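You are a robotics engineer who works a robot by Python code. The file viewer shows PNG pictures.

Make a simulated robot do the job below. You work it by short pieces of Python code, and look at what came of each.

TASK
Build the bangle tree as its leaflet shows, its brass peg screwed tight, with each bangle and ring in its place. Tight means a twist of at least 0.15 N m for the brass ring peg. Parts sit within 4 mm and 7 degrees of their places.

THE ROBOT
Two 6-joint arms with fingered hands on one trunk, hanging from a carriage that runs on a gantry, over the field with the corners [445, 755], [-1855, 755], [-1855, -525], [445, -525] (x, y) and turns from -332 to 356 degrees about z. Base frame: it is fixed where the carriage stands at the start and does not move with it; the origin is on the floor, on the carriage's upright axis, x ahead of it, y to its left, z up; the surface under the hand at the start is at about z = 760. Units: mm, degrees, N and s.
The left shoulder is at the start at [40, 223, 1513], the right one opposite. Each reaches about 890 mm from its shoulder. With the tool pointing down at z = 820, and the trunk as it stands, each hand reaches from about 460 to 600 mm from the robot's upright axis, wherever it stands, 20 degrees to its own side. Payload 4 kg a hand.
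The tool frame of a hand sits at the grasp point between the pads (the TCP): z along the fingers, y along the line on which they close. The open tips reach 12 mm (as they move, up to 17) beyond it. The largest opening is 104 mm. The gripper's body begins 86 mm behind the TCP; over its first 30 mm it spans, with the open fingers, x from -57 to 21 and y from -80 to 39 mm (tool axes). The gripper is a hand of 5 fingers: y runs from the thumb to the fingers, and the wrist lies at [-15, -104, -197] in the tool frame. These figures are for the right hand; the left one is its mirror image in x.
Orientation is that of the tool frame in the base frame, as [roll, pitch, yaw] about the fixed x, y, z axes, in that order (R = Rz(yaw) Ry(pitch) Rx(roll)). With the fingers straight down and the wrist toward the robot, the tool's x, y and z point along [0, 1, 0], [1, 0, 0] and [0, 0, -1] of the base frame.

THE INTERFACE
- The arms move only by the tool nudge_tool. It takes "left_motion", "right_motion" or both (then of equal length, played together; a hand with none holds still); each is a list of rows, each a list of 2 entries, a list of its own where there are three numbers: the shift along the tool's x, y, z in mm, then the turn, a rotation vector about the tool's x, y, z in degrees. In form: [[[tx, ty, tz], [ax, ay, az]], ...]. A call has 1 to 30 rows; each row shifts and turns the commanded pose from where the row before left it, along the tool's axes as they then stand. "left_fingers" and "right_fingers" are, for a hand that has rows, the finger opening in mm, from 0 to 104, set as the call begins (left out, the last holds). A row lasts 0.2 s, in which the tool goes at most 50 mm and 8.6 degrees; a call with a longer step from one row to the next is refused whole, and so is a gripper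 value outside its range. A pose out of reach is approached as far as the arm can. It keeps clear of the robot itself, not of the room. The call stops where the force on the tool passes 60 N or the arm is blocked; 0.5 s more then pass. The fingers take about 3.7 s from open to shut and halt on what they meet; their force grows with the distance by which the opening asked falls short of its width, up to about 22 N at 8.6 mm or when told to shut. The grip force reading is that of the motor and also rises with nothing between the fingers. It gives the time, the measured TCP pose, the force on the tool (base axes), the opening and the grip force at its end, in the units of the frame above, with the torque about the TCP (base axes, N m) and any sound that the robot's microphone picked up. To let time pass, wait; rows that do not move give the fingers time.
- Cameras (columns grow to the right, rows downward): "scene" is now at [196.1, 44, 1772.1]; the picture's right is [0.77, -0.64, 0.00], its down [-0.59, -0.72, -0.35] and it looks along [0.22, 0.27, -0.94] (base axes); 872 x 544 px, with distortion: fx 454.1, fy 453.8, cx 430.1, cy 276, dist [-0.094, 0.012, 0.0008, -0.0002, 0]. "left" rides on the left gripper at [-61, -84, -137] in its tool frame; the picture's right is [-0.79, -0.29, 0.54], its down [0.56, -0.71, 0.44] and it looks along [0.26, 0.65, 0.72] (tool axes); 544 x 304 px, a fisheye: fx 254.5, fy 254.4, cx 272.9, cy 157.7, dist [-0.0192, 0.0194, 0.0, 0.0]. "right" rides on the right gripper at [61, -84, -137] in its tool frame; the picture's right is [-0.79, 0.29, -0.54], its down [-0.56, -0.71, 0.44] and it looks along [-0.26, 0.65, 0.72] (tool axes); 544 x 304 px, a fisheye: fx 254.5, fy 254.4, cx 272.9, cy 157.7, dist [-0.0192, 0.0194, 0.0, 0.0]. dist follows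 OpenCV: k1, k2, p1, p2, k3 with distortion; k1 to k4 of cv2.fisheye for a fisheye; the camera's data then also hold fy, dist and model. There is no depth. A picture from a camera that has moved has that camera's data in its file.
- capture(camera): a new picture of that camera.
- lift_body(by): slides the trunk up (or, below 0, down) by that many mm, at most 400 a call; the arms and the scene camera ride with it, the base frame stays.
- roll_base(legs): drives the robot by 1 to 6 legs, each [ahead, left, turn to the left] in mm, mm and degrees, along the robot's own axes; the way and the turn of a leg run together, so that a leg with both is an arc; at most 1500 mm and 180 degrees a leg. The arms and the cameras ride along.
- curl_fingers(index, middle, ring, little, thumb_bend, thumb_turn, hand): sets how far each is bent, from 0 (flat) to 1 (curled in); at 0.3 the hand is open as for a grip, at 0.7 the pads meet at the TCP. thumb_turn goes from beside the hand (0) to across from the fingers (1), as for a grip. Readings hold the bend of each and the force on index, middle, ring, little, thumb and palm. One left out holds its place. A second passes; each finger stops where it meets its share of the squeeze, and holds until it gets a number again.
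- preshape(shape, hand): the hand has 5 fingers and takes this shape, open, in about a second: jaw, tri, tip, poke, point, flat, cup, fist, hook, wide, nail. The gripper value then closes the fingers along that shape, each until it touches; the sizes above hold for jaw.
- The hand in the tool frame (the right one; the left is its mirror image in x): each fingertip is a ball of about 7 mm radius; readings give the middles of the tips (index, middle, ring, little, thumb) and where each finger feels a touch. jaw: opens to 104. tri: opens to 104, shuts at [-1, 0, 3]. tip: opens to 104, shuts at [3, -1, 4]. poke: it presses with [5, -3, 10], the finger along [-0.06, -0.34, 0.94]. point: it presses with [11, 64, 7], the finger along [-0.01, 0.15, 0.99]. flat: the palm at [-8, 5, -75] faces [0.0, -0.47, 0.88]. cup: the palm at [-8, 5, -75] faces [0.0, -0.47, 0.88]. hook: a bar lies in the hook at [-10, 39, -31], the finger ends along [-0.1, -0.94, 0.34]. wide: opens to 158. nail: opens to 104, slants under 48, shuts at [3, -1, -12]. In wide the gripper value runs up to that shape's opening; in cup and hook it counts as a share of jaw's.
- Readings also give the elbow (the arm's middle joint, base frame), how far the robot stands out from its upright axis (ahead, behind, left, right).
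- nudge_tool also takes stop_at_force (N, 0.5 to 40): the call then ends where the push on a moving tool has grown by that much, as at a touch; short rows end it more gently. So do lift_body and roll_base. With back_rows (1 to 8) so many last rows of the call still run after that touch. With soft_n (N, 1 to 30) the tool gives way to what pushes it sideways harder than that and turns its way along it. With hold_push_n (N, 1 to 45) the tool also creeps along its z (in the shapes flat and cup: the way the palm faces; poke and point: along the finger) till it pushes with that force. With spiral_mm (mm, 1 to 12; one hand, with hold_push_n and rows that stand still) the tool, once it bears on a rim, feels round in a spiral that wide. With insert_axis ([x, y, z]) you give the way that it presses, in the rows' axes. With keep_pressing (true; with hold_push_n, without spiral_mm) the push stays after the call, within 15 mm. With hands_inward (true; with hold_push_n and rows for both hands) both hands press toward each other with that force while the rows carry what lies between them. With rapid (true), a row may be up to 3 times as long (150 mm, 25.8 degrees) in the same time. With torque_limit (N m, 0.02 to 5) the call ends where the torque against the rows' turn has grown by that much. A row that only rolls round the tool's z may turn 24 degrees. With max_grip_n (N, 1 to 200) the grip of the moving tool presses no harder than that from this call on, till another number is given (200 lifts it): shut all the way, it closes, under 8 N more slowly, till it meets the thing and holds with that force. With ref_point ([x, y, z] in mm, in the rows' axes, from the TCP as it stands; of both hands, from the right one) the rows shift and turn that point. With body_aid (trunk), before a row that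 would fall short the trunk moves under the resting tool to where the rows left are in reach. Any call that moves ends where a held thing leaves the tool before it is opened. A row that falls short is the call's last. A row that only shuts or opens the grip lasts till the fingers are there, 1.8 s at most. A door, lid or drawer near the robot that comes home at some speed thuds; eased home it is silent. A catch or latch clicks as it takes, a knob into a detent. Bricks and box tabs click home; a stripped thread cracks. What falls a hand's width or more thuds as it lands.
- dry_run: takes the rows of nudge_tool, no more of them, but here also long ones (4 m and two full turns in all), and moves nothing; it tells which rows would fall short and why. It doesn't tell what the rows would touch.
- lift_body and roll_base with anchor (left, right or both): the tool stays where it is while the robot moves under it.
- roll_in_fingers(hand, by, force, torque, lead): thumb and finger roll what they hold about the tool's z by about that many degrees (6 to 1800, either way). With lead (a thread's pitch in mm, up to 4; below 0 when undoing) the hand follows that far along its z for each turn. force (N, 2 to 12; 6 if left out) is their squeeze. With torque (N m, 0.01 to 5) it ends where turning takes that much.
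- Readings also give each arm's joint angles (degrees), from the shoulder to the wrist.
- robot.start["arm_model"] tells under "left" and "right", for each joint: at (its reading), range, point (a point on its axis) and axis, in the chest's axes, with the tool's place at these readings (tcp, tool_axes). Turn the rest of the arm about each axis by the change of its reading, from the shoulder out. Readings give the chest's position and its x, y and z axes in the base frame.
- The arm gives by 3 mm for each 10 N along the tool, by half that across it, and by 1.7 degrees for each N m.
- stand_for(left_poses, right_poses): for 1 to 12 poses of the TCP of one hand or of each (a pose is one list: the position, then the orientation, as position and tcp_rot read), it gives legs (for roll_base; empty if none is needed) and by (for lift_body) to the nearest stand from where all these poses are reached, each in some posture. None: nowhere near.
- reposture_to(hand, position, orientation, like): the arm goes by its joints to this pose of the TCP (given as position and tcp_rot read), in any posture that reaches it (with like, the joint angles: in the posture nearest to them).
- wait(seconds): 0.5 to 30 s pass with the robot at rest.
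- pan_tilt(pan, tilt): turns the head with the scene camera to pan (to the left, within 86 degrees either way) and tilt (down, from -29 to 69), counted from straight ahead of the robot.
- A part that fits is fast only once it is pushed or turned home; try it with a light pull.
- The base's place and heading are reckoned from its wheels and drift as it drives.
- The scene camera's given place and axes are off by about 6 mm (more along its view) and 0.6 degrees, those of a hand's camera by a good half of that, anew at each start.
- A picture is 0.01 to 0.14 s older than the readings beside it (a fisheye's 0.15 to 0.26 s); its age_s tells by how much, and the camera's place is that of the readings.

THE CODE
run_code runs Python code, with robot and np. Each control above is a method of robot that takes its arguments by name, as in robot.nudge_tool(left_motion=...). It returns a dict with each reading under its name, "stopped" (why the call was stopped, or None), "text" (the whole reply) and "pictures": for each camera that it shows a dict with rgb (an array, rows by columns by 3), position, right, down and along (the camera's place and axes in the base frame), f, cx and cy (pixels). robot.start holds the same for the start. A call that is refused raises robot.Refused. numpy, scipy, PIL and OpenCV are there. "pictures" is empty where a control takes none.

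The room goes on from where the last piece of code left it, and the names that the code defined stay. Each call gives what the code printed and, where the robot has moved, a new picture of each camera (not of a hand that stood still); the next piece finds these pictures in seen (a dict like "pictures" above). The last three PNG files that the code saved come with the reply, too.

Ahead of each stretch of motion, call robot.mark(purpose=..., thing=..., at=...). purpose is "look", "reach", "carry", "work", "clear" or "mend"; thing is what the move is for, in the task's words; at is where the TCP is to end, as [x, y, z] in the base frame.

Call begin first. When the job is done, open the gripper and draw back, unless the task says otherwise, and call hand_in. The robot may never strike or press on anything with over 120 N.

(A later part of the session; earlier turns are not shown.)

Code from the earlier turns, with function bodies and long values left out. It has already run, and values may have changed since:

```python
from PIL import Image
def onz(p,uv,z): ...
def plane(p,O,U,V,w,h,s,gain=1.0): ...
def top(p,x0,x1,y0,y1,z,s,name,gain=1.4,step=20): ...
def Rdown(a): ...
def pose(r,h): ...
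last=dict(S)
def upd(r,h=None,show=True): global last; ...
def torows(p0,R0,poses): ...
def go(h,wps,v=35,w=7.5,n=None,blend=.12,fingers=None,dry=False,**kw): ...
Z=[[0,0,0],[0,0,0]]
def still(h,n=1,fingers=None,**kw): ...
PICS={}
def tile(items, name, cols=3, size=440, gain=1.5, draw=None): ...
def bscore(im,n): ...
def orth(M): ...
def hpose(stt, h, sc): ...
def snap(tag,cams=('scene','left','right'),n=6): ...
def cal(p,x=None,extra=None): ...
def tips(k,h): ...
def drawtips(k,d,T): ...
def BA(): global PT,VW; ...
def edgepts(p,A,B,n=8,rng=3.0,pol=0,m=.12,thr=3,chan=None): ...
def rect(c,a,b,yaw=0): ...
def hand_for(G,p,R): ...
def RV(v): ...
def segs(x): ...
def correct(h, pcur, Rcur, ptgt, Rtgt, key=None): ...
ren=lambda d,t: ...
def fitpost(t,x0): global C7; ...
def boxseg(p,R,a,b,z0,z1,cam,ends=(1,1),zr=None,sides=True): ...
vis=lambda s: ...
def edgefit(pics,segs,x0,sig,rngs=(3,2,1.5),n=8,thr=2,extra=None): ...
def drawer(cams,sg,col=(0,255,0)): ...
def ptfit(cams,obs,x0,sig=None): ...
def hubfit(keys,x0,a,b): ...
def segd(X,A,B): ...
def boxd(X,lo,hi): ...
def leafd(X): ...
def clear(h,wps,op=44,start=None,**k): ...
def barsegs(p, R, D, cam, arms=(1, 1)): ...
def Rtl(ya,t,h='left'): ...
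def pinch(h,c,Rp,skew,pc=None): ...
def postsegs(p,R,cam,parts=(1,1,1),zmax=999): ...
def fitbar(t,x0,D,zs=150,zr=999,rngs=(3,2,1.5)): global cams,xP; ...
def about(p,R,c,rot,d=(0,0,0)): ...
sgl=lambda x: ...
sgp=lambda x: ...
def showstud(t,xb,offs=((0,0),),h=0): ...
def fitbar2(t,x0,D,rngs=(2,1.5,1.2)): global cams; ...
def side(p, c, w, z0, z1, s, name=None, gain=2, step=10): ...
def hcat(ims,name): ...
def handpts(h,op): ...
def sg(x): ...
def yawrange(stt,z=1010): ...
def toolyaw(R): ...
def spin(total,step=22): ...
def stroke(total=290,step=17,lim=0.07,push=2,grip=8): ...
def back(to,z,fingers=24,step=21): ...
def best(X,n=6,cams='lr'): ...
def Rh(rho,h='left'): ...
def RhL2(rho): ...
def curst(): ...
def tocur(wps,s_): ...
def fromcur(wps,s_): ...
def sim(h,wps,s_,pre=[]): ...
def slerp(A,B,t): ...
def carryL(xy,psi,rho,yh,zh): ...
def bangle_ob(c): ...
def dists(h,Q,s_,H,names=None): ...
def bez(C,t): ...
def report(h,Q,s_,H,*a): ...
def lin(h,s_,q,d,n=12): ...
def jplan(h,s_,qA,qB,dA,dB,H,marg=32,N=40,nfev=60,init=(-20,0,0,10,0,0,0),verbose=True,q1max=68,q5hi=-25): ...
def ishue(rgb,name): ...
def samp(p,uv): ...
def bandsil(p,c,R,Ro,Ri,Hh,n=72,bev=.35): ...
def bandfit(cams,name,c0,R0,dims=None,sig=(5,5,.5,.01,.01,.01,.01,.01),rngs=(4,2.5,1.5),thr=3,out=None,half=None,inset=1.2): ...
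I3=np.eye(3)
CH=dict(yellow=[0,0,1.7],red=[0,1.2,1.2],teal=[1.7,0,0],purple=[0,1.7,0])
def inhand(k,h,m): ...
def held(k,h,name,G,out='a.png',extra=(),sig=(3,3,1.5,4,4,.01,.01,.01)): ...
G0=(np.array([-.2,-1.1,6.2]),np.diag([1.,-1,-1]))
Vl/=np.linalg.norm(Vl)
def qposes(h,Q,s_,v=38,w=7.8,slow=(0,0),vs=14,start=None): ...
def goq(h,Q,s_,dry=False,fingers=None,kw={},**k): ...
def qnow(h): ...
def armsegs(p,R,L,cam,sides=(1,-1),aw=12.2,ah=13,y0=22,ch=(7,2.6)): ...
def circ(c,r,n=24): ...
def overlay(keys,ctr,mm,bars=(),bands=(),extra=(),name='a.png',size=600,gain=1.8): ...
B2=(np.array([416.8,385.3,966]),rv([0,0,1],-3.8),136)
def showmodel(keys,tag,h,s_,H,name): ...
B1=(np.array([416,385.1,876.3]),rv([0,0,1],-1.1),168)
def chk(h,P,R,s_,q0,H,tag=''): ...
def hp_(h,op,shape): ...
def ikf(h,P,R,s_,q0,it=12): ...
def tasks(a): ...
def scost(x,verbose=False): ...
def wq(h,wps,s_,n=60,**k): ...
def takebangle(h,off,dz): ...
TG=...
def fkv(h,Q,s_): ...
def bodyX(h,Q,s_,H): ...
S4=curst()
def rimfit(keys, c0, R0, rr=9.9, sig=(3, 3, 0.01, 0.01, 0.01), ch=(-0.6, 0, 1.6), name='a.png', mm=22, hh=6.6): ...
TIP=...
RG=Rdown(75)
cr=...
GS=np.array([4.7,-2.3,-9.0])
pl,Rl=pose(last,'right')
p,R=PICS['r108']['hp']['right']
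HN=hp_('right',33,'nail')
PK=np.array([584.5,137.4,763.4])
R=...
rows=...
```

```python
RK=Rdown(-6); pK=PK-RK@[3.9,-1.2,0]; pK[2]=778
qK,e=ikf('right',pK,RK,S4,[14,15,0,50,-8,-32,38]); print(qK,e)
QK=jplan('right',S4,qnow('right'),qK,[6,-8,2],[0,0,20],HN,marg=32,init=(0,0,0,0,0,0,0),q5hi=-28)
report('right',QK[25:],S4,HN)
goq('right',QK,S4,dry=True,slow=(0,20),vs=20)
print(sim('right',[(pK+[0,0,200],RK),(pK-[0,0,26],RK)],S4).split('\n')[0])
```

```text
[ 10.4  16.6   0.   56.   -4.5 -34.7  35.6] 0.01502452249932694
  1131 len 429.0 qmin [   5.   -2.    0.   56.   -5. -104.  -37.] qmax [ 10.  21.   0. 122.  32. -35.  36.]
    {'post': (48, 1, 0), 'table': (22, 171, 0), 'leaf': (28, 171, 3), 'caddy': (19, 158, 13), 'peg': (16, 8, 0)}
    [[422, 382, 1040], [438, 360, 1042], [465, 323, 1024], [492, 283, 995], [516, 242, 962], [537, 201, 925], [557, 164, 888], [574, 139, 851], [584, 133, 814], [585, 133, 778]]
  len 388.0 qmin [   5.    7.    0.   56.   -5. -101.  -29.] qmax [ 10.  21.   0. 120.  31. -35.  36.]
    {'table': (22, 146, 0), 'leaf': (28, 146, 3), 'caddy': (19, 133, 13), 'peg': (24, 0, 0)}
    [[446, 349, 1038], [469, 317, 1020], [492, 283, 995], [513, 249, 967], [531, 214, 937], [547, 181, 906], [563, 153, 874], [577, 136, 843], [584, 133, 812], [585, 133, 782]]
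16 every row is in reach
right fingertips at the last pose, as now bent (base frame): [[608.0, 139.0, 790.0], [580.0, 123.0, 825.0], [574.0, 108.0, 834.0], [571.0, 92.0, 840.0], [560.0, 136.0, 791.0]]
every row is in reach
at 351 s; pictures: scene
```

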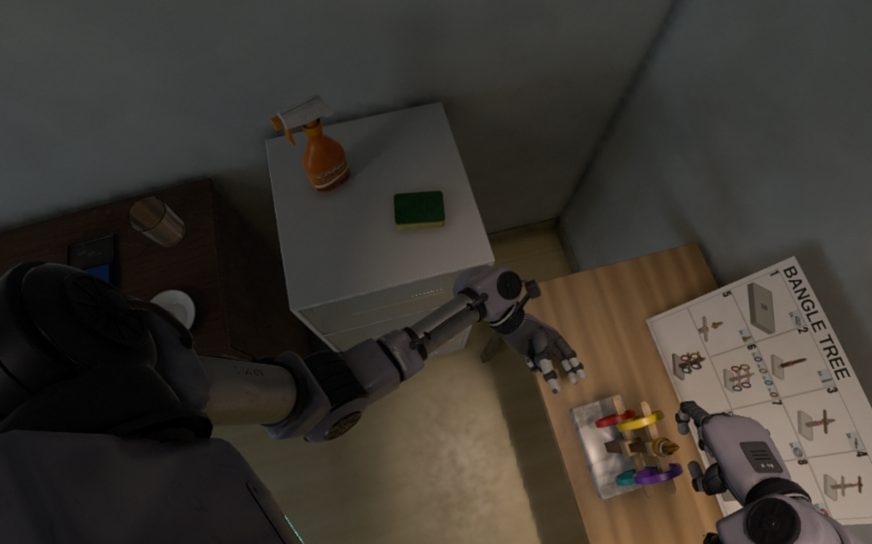

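```python
robot.mark(purpose='reach',thing='pink ring',at=[585,133,755])
r=goq('right',QK,S4,slow=(0,30),vs=18); print(last['right_fingertips'])
snap('111',n=6)
m=rimfit(['r111'],PK+[0,0,3.4],I3,ch=(.5,.5,.8),mm=30,rr=10); G=inhand('r111','right',m)
```

```text
t 354.9 stopped: None
  right position=[585.3, 133.0, 778.4] tcp_rot=[179.9, -0.2, 83.9] ft_force=[0.4, -1.0, 0.6] moment=[0.03, -0.05, 0.0] opening=34.2 grasp_force=0.0 finger forces=[0.0, 0.1, 0.0, 0.0, 0.1, 0.0] joint angles=[10.2, 16.7, 0.0, 56.2, -4.1, -34.5, 35.5]
  > right joints allow a turn about the tool's z of: [70.0, -60.0]
[[7.7, 23.0, -12.2], [-10.4, -2.9, -47.2], [-25.8, -7.1, -56.5], [-41.8, -8.9, -61.6], [0.1, -24.4, -12.2]]
rim [584.3 136.9 766.8] axis [ 0.  -0.  57.3] n [38] res 0.32
  in hand [ 3.2 -0.9 11.4] axis [  0.3   0.1 -57.3]
at 355 s; pictures: scene, right, a.png
```

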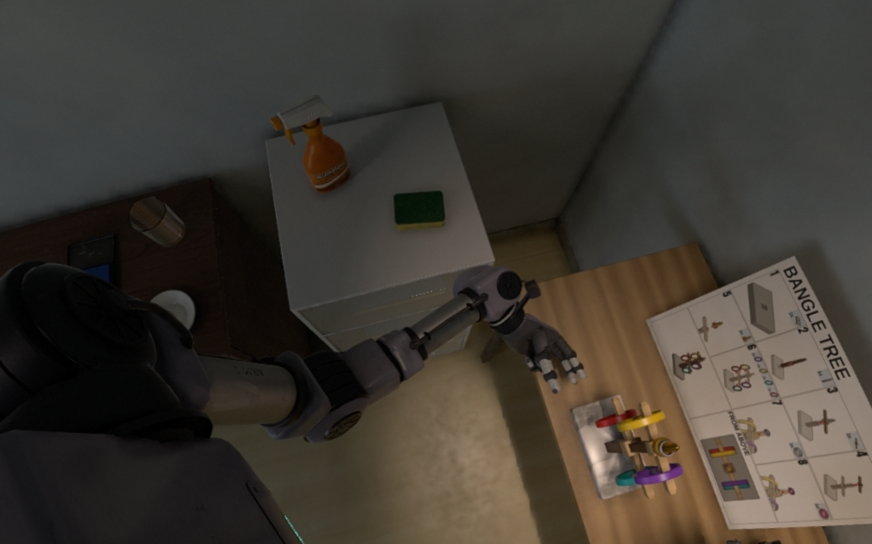

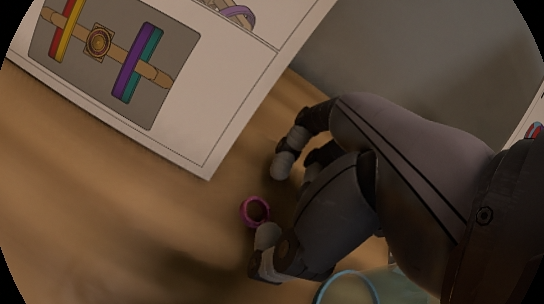

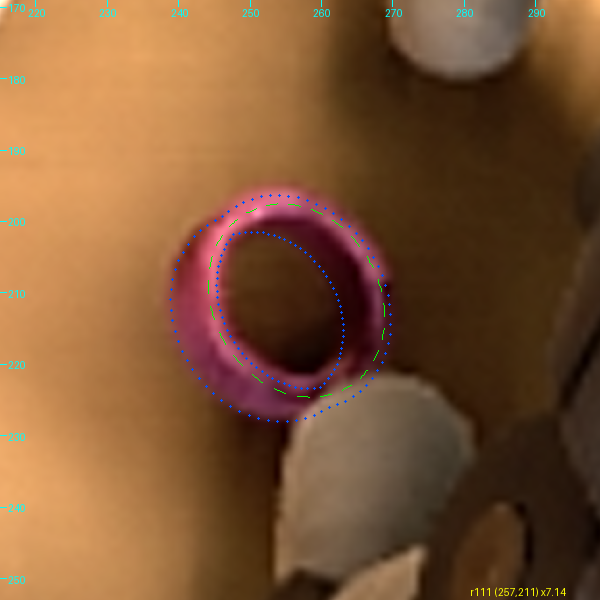

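```python
rows=[[[0,0,4.7],[0,0,0]]]*4+[[[0,0,1.5],[0,0,0]]]*6
r=upd(robot.nudge_tool(right_motion=rows,stop_at_force=2),'right'); print(last['right_fingertips'],last['right_touch'])
snap('112',('right',),n=6)
m=rimfit(['r112'],[584.3,136.9,766.8],I3,ch=(.5,.5,.8),mm=30,rr=10); G=inhand('r112','right',m)
if abs(G[0][0]-3.7)<1.3 and last['right_position'][2]<758:
    r=still('right',2,fingers=0,max_grip_n=5,hold_push_n=3); print(last['right_fingertips'],last['right_touch'])
    snap('113',('right',),n=6)
    if 13<last['right_opening']<28:
        robot.mark(purpose='carry',thing='pink ring',at=[420,385,992])
        pl,Rl=pose(last,'right'); r=go('right',[(pl+[0,0,26],None)],v=8); print(last['right_fingertips'],last['right_touch'])
    snap('114',n=6)
    tile([('r112',273,201,45),('r113',273,201,45),('r114',273,201,45)],'b.png',3,600,2.5)
    p,R=PICS['r114']['hp']['right']; m=rimfit(['r114'],p+R@[4.5,-2.3,-12.3],R@G0[1],ch=(.5,.5,.8),rr=10,sig=(3,3,.6,10,10)); G=inhand('r114','right',m)
    m=bandfit([cal('r114')],'pink',p+R@[4.5,-2.3,-9],R@G0[1],dims=[11.5,8.6,7],sig=(3,3,.6,10,10,.4,.4,1),ch=(.8,1,1),inset=.8,rngs=(2.5,1.5,1.2),out='c.png'); G=inhand('r114','right',m)
```

```text
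t 357.1 stopped: stopped in row 9 (right hand): the force on the tool changed by as much as was asked; the commanded pose now lies on the row's line, as far along as the tool got
  right position=[584.3, 133.8, 755.3] tcp_rot=[179.9, -0.2, 83.9] ft_force=[-0.5, 1.0, 0.5] moment=[0.0, 0.01, -0.03] opening=34.0 grasp_force=0.1 finger forces=[0.2, 0.0, 0.0, 0.1, 0.5, 0.0] joint angles=[13.0, 15.7, 0.0, 47.5, -6.4, -28.6, 36.6]
  > right_touch: [-, -, -, -, [5.0, -20.1, -4.5]]
  > right joints allow a turn about the tool's z of: [60.0, -50.0]
  > stopped in row 9 (right hand): the force on the tool changed by as much as was asked; the commanded pose now lies on the row's line, as far along as the tool got
[[7.7, 23.0, -12.2], [-10.4, -2.9, -47.2], [-25.8, -7.1, -56.5], [-41.8, -8.9, -61.6], [0.3, -24.8, -12.6]] [None, None, None, None, [5.0, -20.1, -4.5]]
rim [582.4 136.8 766.8] axis [-0.   0.  57.3] n [33] res 0.31
  in hand [  3.2  -1.9 -11.8] axis [  0.2   0.1 -57.3]
t 358.8 stopped: None
  right position=[584.1, 134.4, 754.2] tcp_rot=[179.9, -0.2, 83.9] ft_force=[0.1, 0.0, 2.0] moment=[0.01, -0.03, -0.01] opening=16.6 grasp_force=5.2 finger forces=[5.9, 0.0, 0.0, 0.1, 5.9, 0.0] joint angles=[13.1, 15.6, 0.0, 47.2, -6.6, -28.3, 36.8]
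  > left_mean force: [-0.13, -0.22, 0.04]
  > right_mean force: [-0.02, -0.2, 2.82]
  > right_touch: [[5.9, 8.5, -10.2], -, -, -, [1.2, -12.3, -12.1]]
  > right joints allow a turn about the tool's z of: [60.0, -50.0]
[[6.5, 13.1, -11.7], [-10.1, -3.4, -53.7], [-26.7, -7.0, -61.6], [-42.5, -9.7, -65.7], [0.7, -19.4, -12.6]] [[5.9, 8.5, -10.2], None, None, None, [1.2, -12.3, -12.1]]
t 360.3 stopped: None
  right position=[583.0, 135.4, 779.7] tcp_rot=[179.9, -0.2, 83.9] ft_force=[-0.7, -0.1, 0.7] moment=[-0.02, 0.01, 0.0] opening=16.0 grasp_force=5.5 finger forces=[4.5, 0.0, 0.0, 0.0, 4.5, 0.0] joint angles=[9.7, 16.7, 0.0, 57.3, -4.3, -35.1, 35.8]
  > right_touch: [[6.3, 7.1, -10.9], -, -, -, [1.3, -13.2, -12.9]]
  > right joints allow a turn about the tool's z of: [70.0, -60.0]
[[6.5, 13.1, -11.7], [-9.7, -4.0, -57.8], [-26.8, -5.4, -63.5], [-43.1, -8.6, -69.0], [0.7, -19.4, -12.6]] [[6.3, 7.1, -10.9], None, None, None, [1.3, -13.2, -12.9]]
rim [581.9 139.5 792.2] axis [ 3.9 -6.9 56.7] n [21] res 0.18
  in hand [  4.5  -1.7 -12.2] axis [ -6.2   4.8 -56.8]
pink c [581.2 138.1 789. ] axis [-1.2 -0.3 57.3] dims [10.9  8.5  8. ] n [79] res 0.17
  in hand [ 3.  -2.3 -8.9] axis [ -0.2  -1.  -57.3]
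at 360 s; pictures: scene, right, b.png, a.png, c.png
```

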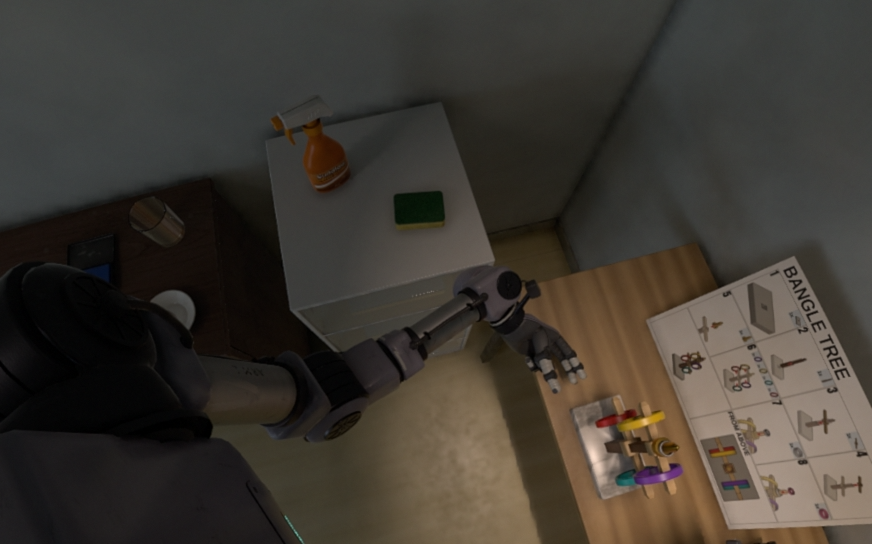

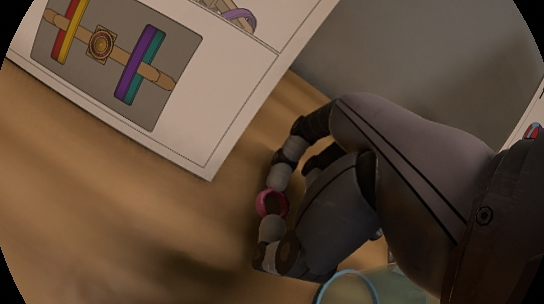

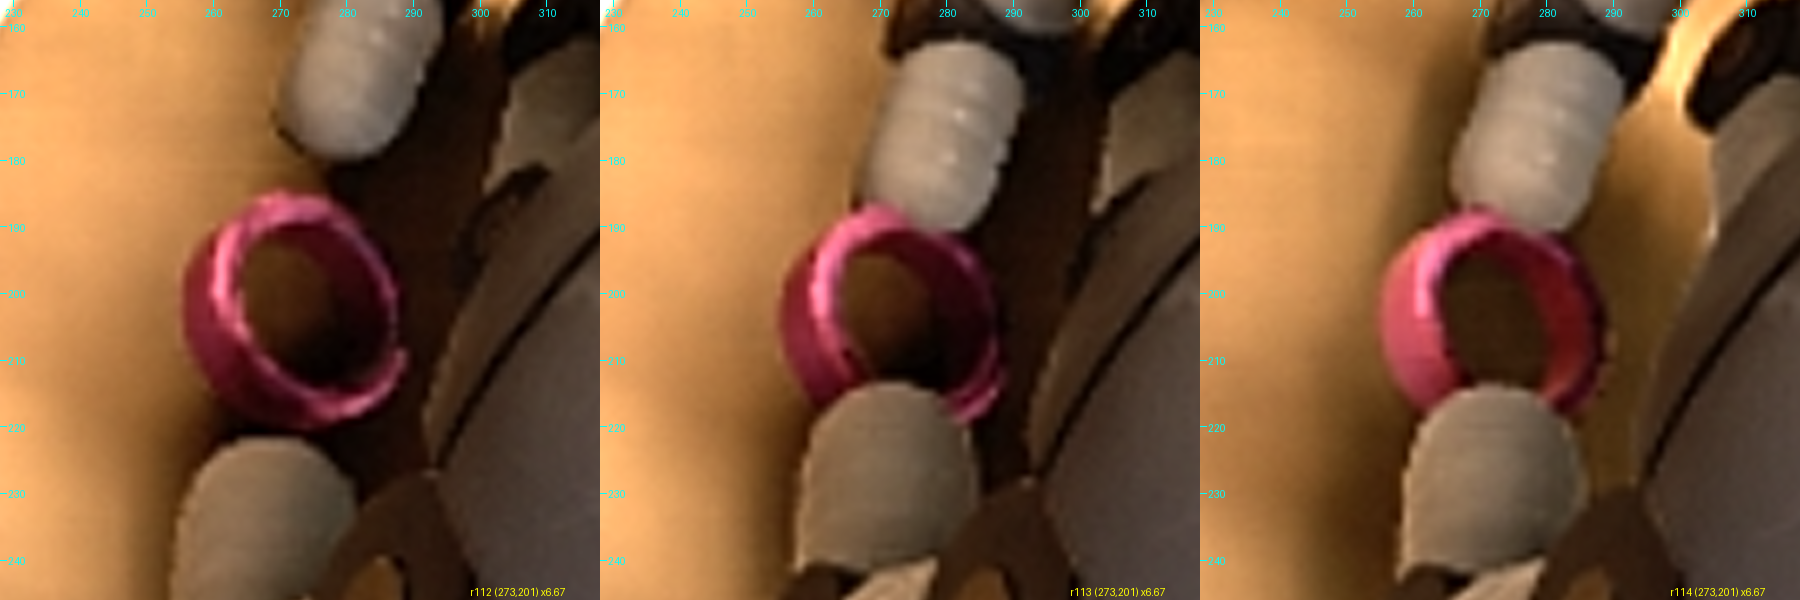

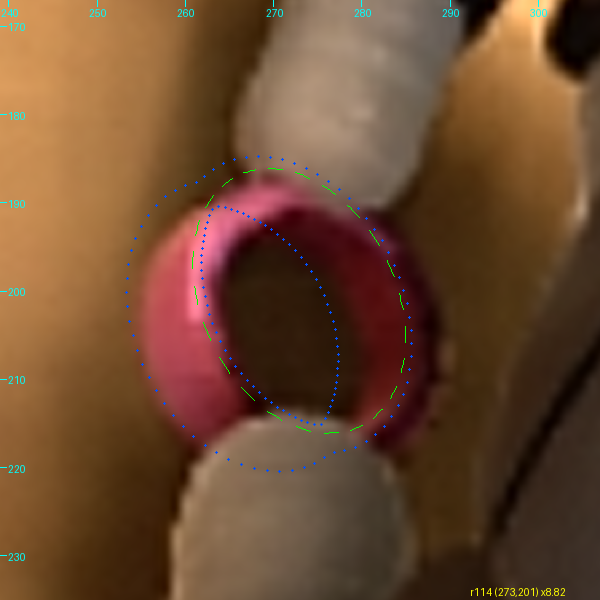

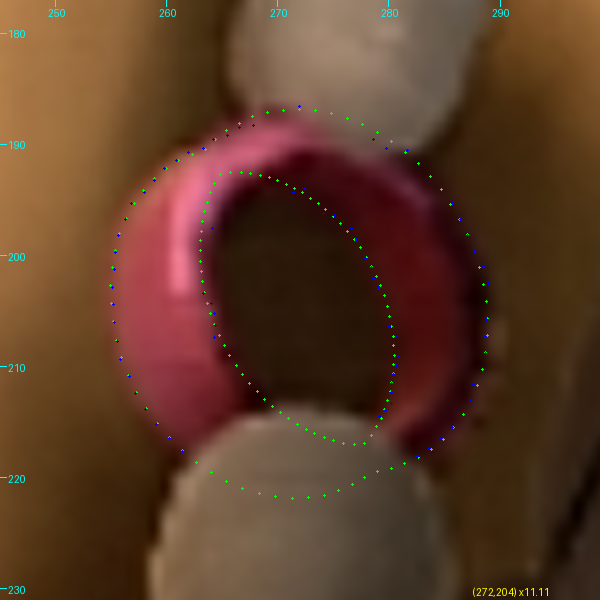

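```python
GK=np.array([3.1,-2.4,-8.9]); pH=np.array([TIP[0]-.5,TIP[1]-.8,1040.5])-RG@GK
qH,e=ikf('right',pH,RG,S4,[9,-3,0,120,25,-102,-38])
HK=np.r_[HN[:-1],[[3,-2.4,-12,11]],HN[-1:]]
QH=jplan('right',S4,qnow('right'),qH,[0,0,15],[3,-4,9],HK,marg=30,init=(0,0,0,0,0,0,0),q5hi=-28)
d,_,_=dists('right',QH[:150],S4,HK); print({n:round(v.min()) for n,v in d.items()})
rows=torows(*pose(last,'right'),qposes('right',QH,S4,slow=(10,25),vs=14,v=33)); t=robot.dry_run(right_motion=rows)['text']; print(len(rows),t)
if 'every row' in t and min(v.min() for n,v in d.items())>12:
    r=upd(robot.nudge_tool(right_motion=rows),'right'); print(last['right_fingertips'],last['right_touch'])
    snap('115',n=6)
    p,R=PICS['r115']['hp']['right']
    m=bandfit([cal('r115')],'pink',p+R@GK,R@G0[1],dims=[11.1,8.5,7.5],sig=(3,3,.6,10,10,.2,.2,.5),ch=(.8,1,1),inset=.8,rngs=(2.5,1.5,1.2)); G=inhand('r115','right',m)
    overlay(['r115','l115','s115'],TIP,32,[],[(p+R@GK,m[1],11.2,8.5,7)],cr(TIP),gain=2.2); print(p+R@GK)
```

```text
1286 len 431.0 qmin [   5.   -3.    0.   57.   -5. -104.  -39.] qmax [ 10.  20.   0. 122.  27. -35.  36.]
    {'post': (34, 171, 26), 'table': (21, 0, 26), 'leaf': (26, 0, 0), 'caddy': (19, 15, 13), 'peg': (2, 171, 26), 'hubs': (44, 171, 26), 'pur': (49, 121, 26)}
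    [[583, 135, 780], [582, 135, 813], [570, 144, 852], [549, 176, 891], [526, 219, 929], [501, 264, 966], [474, 307, 999], [446, 346, 1028], [425, 376, 1043], [418, 386, 1032]]
{'post': 44, 'table': 21, 'base': 142, 'leaf': 26, 'cab': 399, 'caddy': 19, 'bar1': 93, 'bar2': 53, 'peg': 14, 'yel': 71, 'hubs': 45, 'red': 154, 'pur': 49, 'teal': 115}
18 every row is in reach
right fingertips at the last pose, as now bent (base frame): [[416.0, 399.0, 1044.0], [429.0, 379.0, 1089.0], [444.0, 372.0, 1096.0], [458.0, 365.0, 1101.0], [415.0, 366.0, 1045.0]]
t 364.3 stopped: None
  right position=[419.3, 385.0, 1032.7] tcp_rot=[-179.8, -0.3, 165.0] ft_force=[0.2, -0.2, -0.1] moment=[-0.01, -0.02, 0.03] opening=16.0 grasp_force=5.5 finger forces=[4.5, 0.0, 0.0, 0.0, 4.4, 0.0] joint angles=[8.4, -2.4, 0.0, 121.2, 26.0, -103.0, -38.3]
  > right_touch: [[6.2, 7.9, -11.1], -, -, -, [1.0, -12.4, -12.9]]
  > right joints allow a turn about the tool's z of: [20.0, -30.0]
[[7.2, 11.5, -12.0], [-9.7, -4.0, -57.8], [-26.8, -5.4, -63.5], [-43.1, -8.6, -69.0], [0.7, -19.4, -12.6]] [[6.2, 7.9, -11.1], None, None, None, [1.0, -12.4, -12.9]]
pink c [ 415.8  383.5 1041.2] axis [-2.7  1.2 57.2] dims [11.1  8.1  7. ] n [85] res 0.16
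  in hand [ 2.7 -2.4 -8.6] axis [  3.1   0.3 -57.2]
[ 415.4  383.6 1041.5]
at 364 s; pictures: scene, right, a.png
```

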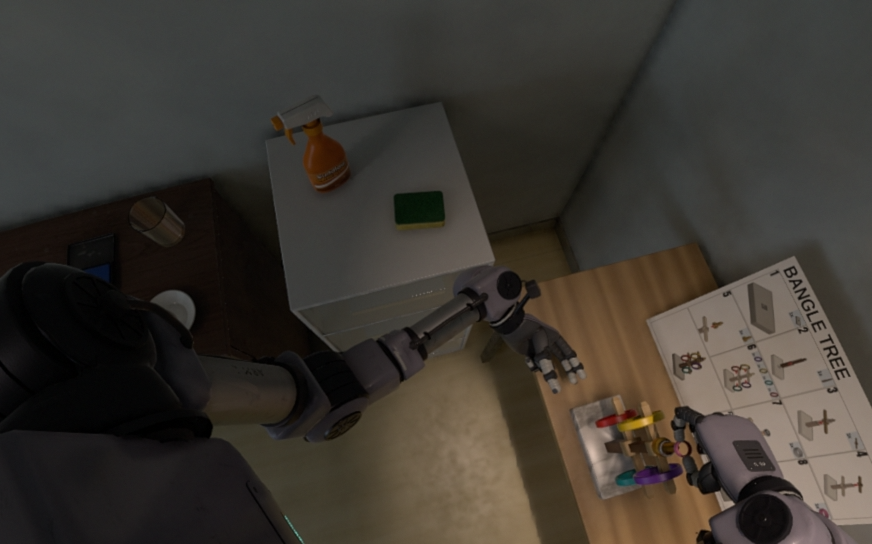

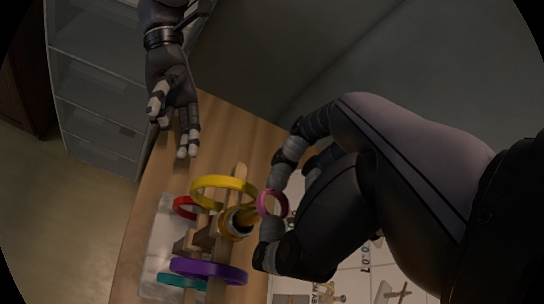

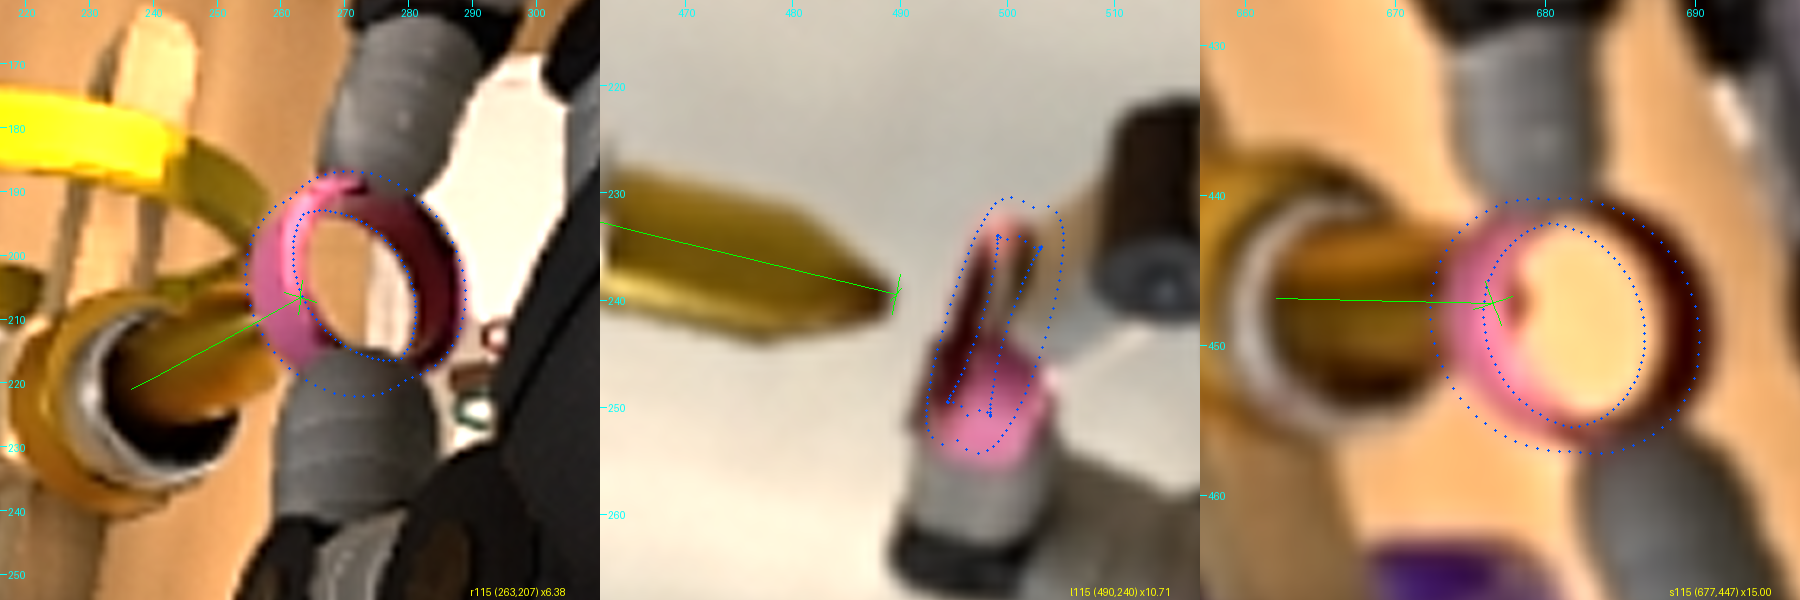

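```python
pl,Rl=pose(last,'right')
r=go('right',[(pl+[-.2,1.1,-5],None),(pl+[-.1,1.0,-39.4],None)],v=5,stop_at_force=2); print(last['right_fingertips'],last['right_touch'])
snap('116',n=6)
p,R=PICS['r116']['hp']['right']; print(p+R@GK)
overlay(['r116','l116','s116'],TIP-[0,0,28],30,[],[],cr(TIP),gain=2.2)
```

```text
t 366.6 stopped: None
  right position=[417.7, 385.5, 993.4] tcp_rot=[-179.9, -0.3, 164.9] ft_force=[0.8, 0.2, 0.9] moment=[0.02, 0.03, 0.0] opening=16.0 grasp_force=4.1 finger forces=[4.8, 0.0, 0.0, 0.0, 5.0, 0.0] joint angles=[5.5, -2.5, 0.0, 116.6, 25.4, -96.3, -41.6]
  > right_touch: [[5.6, 8.4, -11.4], -, -, -, [1.4, -12.9, -13.4]]
  > right joints allow a turn about the tool's z of: [20.0, -40.0]
[[7.2, 11.5, -12.0], [-9.7, -4.0, -57.8], [-26.8, -5.4, -63.5], [-43.1, -7.6, -69.0], [0.9, -19.1, -12.7]] [[5.6, 8.4, -11.4], None, None, None, [1.4, -12.9, -13.4]]
[ 414.5  384.5 1001.5]
at 367 s; pictures: scene, right, a.png
```

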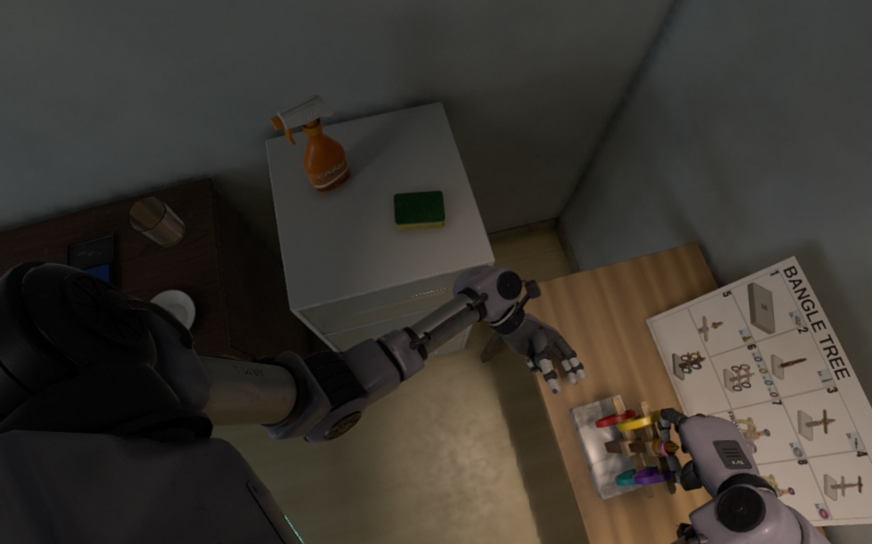

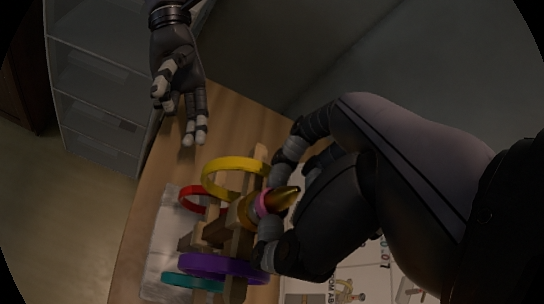

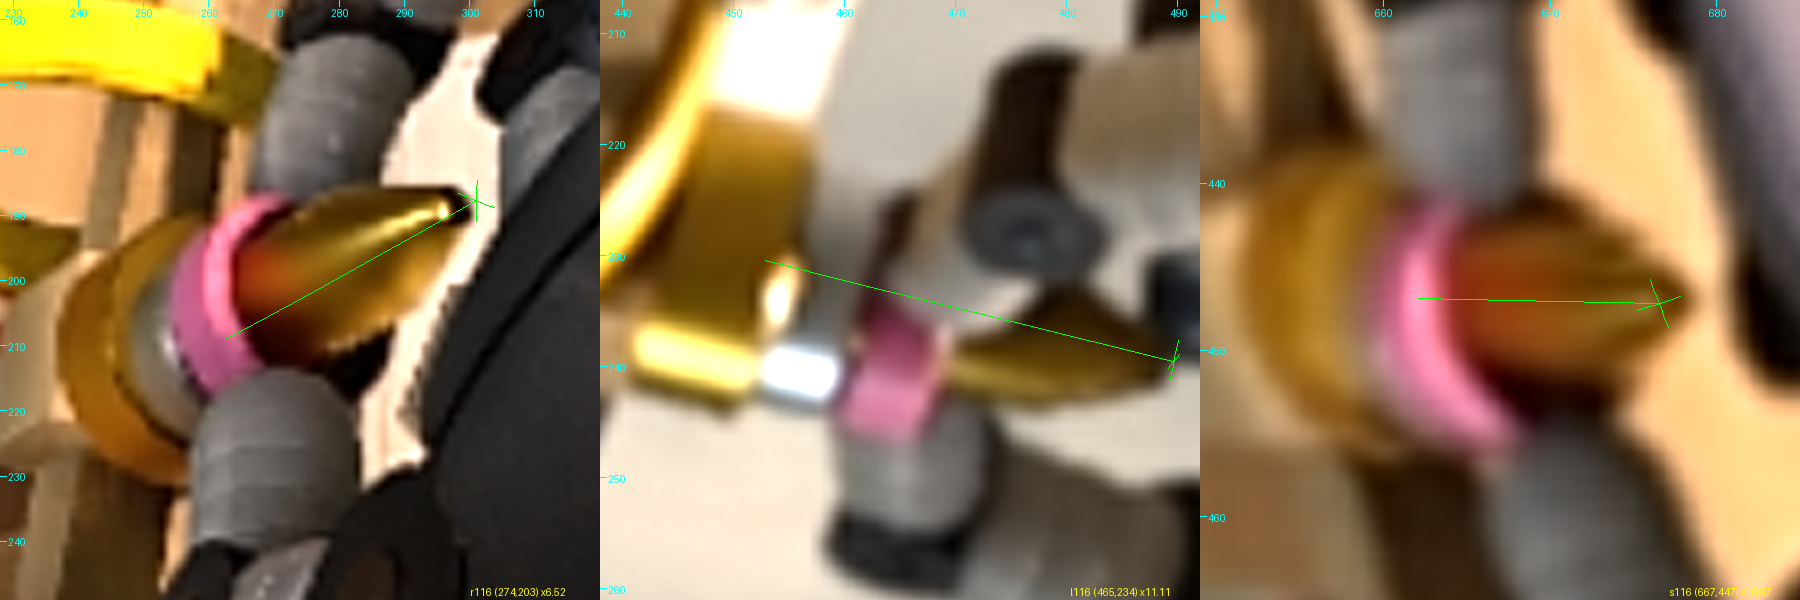

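```python
robot.mark(purpose='clear',thing='pink ring',at=[440,270,1060])
pl,Rl=pose(last,'right')
r=upd(robot.nudge_tool(right_motion=[[[float(x) for x in Rl.T@[1.0,0,0]],[0,0,0]],Z,Z],right_fingers=34),'right'); print(last['right_fingertips'],last['right_finger forces'])
snap('117',n=6)
pl,Rl=pose(last,'right')
wr=[(pl+[0,0,52],None),([424,360,1052],Rdown(72)),([440,270,1052],Rdown(62))]
t=go('right',wr,dry=True,v=20)
if max(last['right_finger forces'])<0.25 and 'every row' in t['text']:
    r=go('right',wr,v=20)
snap('118',n=8)
overlay(['r117','l117','s117','r118','l118','s118'],TIP-[0,0,32],36,[],[],[],gain=2)
overlay(['r118','s118','l118'],np.array([415,385,905.]),135,[B1,B2],TG,name='b.png')
```

```text
t 367.7 stopped: None
  right position=[419.8, 385.6, 991.3] tcp_rot=[-179.8, -0.3, 164.9] ft_force=[0.3, -1.0, 0.2] moment=[-0.01, 0.0, -0.02] opening=32.6 grasp_force=0.0 finger forces=[0.0, 0.0, 0.0, 0.0, 0.0, 0.1] joint angles=[5.7, -2.5, 0.0, 116.2, 25.4, -96.1, -41.7]
  > left_mean force: [-0.22, 0.1, 0.09]
  > right_mean force: [-0.17, 0.43, 0.51]
  > right joints allow a turn about the tool's z of: [20.0, -40.0]
[[8.0, 20.9, -11.9], [-9.7, -3.9, -53.7], [-27.5, -6.1, -61.2], [-41.5, -7.6, -67.2], [1.3, -26.8, -11.6]] [0.0, 0.0, 0.0, 0.0, 0.0, 0.1]
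10 every row is in reach
right fingertips at the last pose, as now bent (base frame): [[443.0, 292.0, 1065.0], [447.0, 261.0, 1107.0], [461.0, 252.0, 1115.0], [473.0, 243.0, 1120.0], [427.0, 246.0, 1065.0]]
t 370.2 stopped: None
  right position=[440.2, 269.1, 1053.8] tcp_rot=[179.6, 0.1, 152.2] ft_force=[-0.1, -0.5, 0.6] moment=[0.0, -0.01, -0.01] opening=35.2 grasp_force=0.0 finger forces=[0.0, 0.0, 0.1, 0.1, 0.0, 0.0] joint angles=[-3.6, 32.9, 0.0, 130.3, 46.6, -83.0, -11.8]
  > right joints allow a turn about the tool's z of: [70.0, -60.0]
at 370 s; pictures: scene, right, a.png, b.png
```

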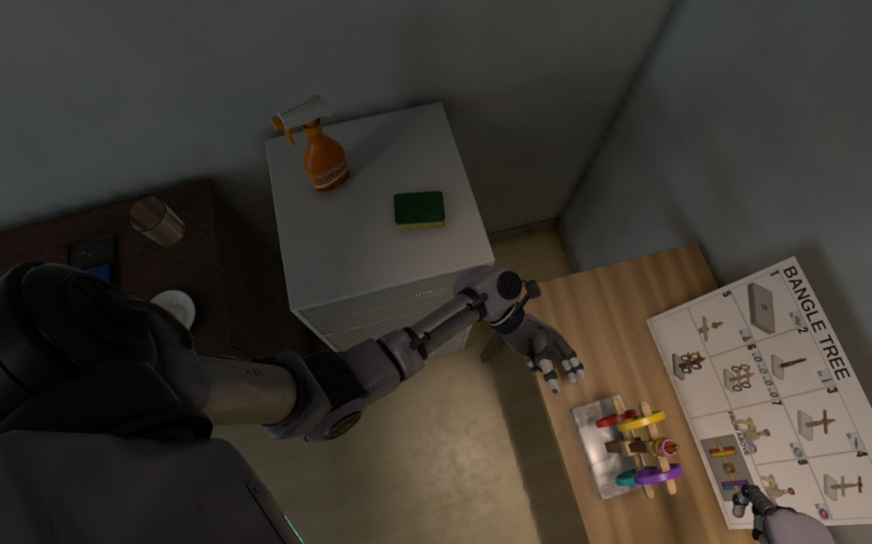

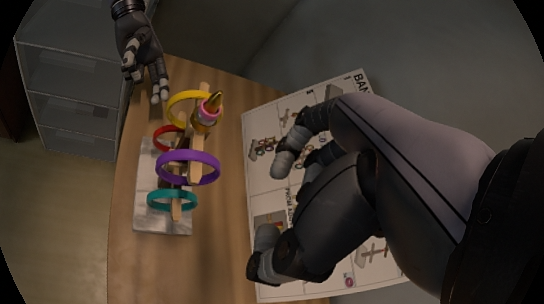

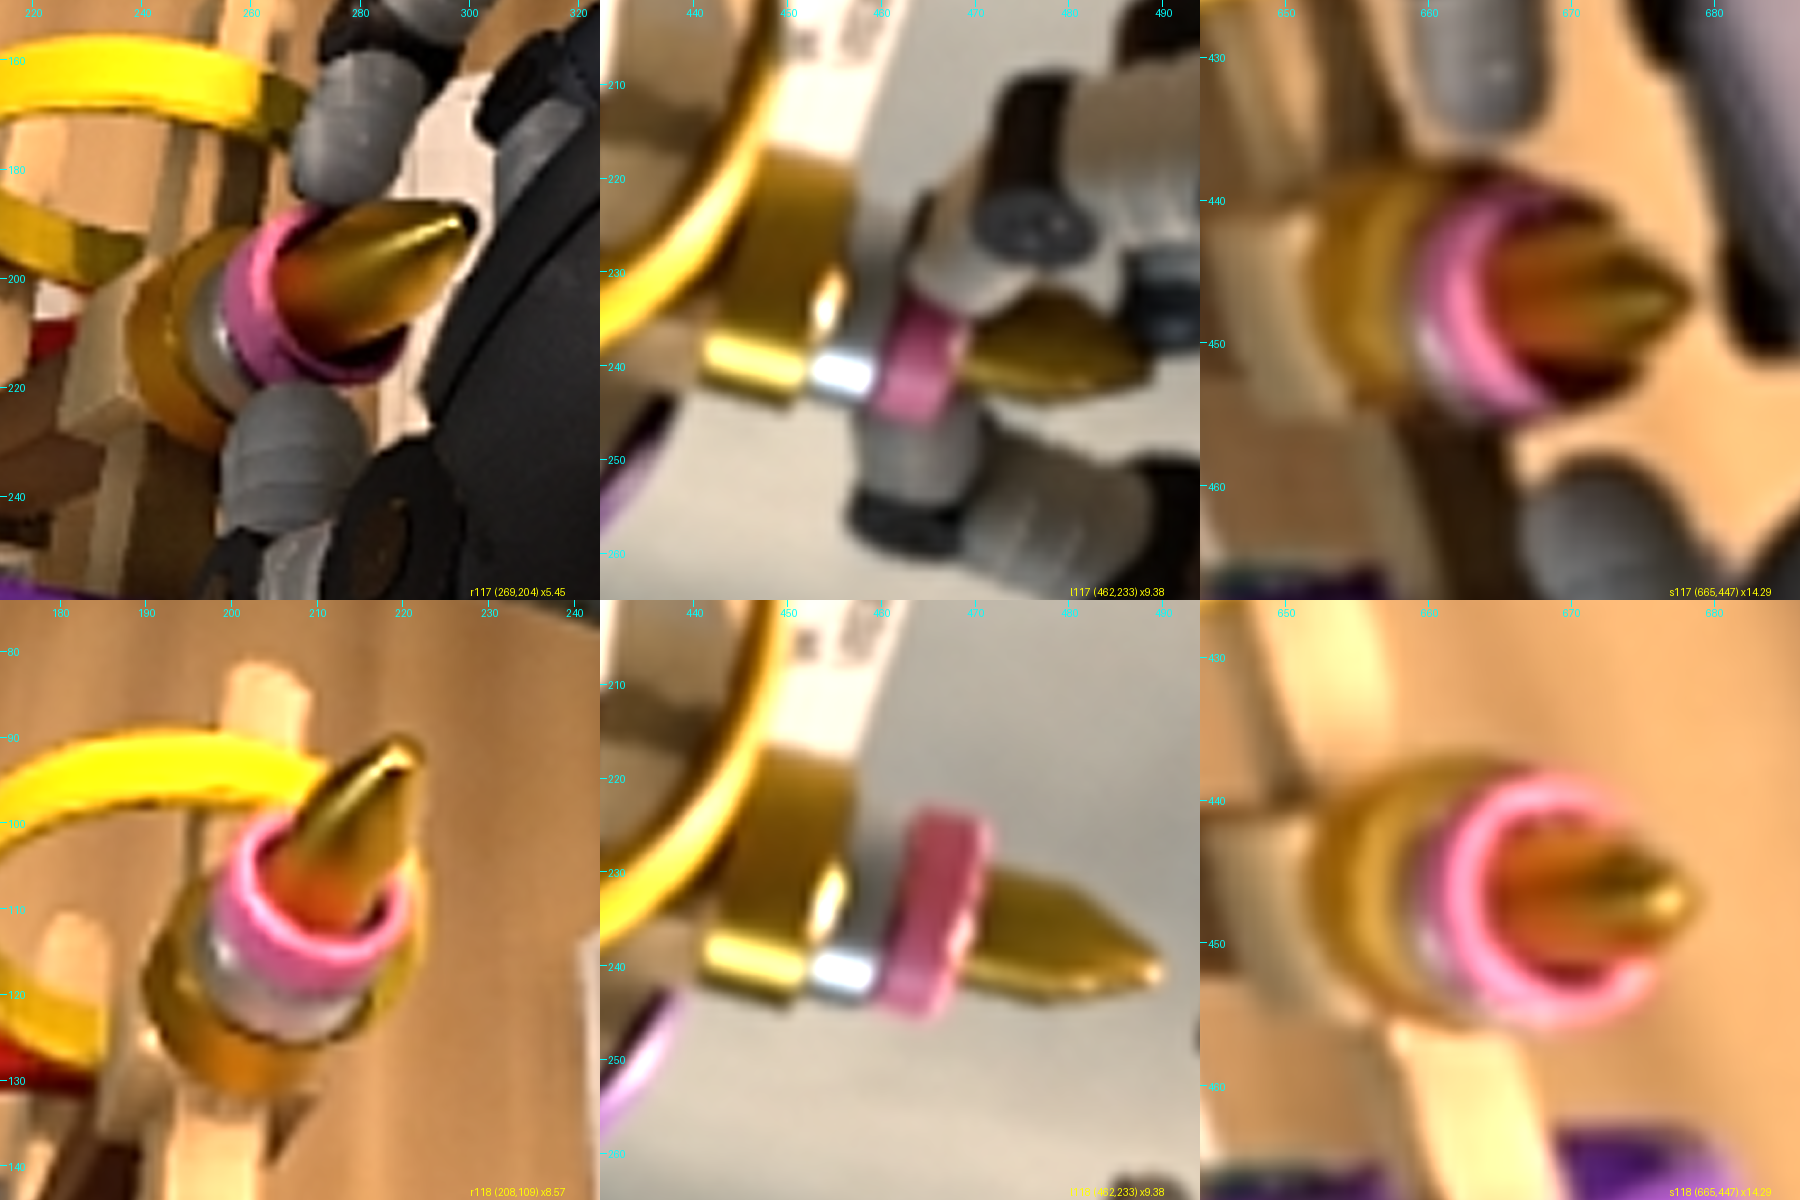

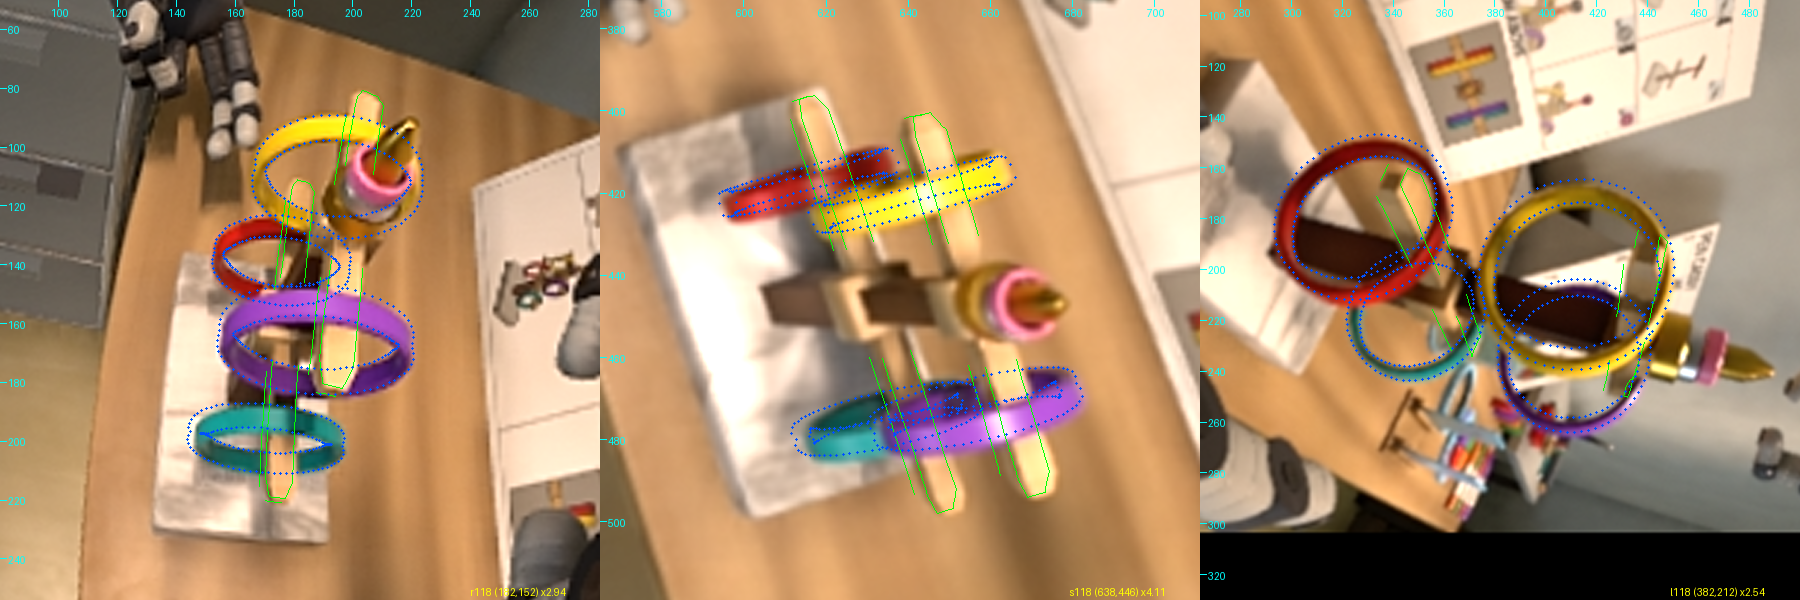

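```python
O=np.array([590,600,762.])+Vl*305
ims=[Image.fromarray(plane(cal(k),O,[0,-1,0],-Vl,430,305,2.1,g)) for k,g in (('r87',1.7),('s84',1.15),('r90',1.6),('s111',1.3))]
W=Image.new('RGB',(ims[0].width*2,ims[0].height*2))
for i,im in enumerate(ims): W.paste(im,((i%2)*im.width,(i//2)*im.height))
W.save('a.png')
O2=np.array([590,350,762.])+Vl*90
im=Image.fromarray(plane(cal('r114'),O2,[0,-1,0],-Vl,130,85,9,2.2)); im.save('b.png')
for nme,t_ in zip(('yellow','red','purple','teal'),TG):
    m=bandfit([cal('r118'),cal('s118'),cal('l118')],nme,t_[0],t_[1],sig=(3,3,3,4,4,.01,.01,.01),ch=CH[nme]); print('    off',m[0]-t_[0])
overlay(['r90','r98','l83','l75','r118','r114'],np.array([416,385,977.]),30,name='c.png',size=500,gain=2.4)
print(onz(cal('r114'),[[350,272]],768))
```

```text
yellow c [416.9 424.1 941.6] axis [-1.1 57.2  2.3] dims [37.3 32.  10.2] n [63, 26, 76] res 0.34
    off [-2.1 -0.8  0.8]
red c [414.5 434.2 850.8] axis [-2.3 57.2  0.7] dims [37.3 32.  10.2] n [61, 50, 103] res 0.35
    off [-2.1 -0.5 -0.2]
purple c [414.6 344.3 940.2] axis [ 0.1 57.3  0.7] dims [37.3 32.  10.2] n [92, 33, 12] res 0.29
    off [ 0.8 -1.4 -0.6]
teal c [415.8 334.8 851.4] axis [-1.8 57.3  0.8] dims [37.3 32.  10.2] n [88, 21, 27] res 0.27
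    off [ 1.2 -0.8  0.4]
[[565.6  37.1 768. ]]
at 370 s; pictures: a.png, b.png, c.png
```

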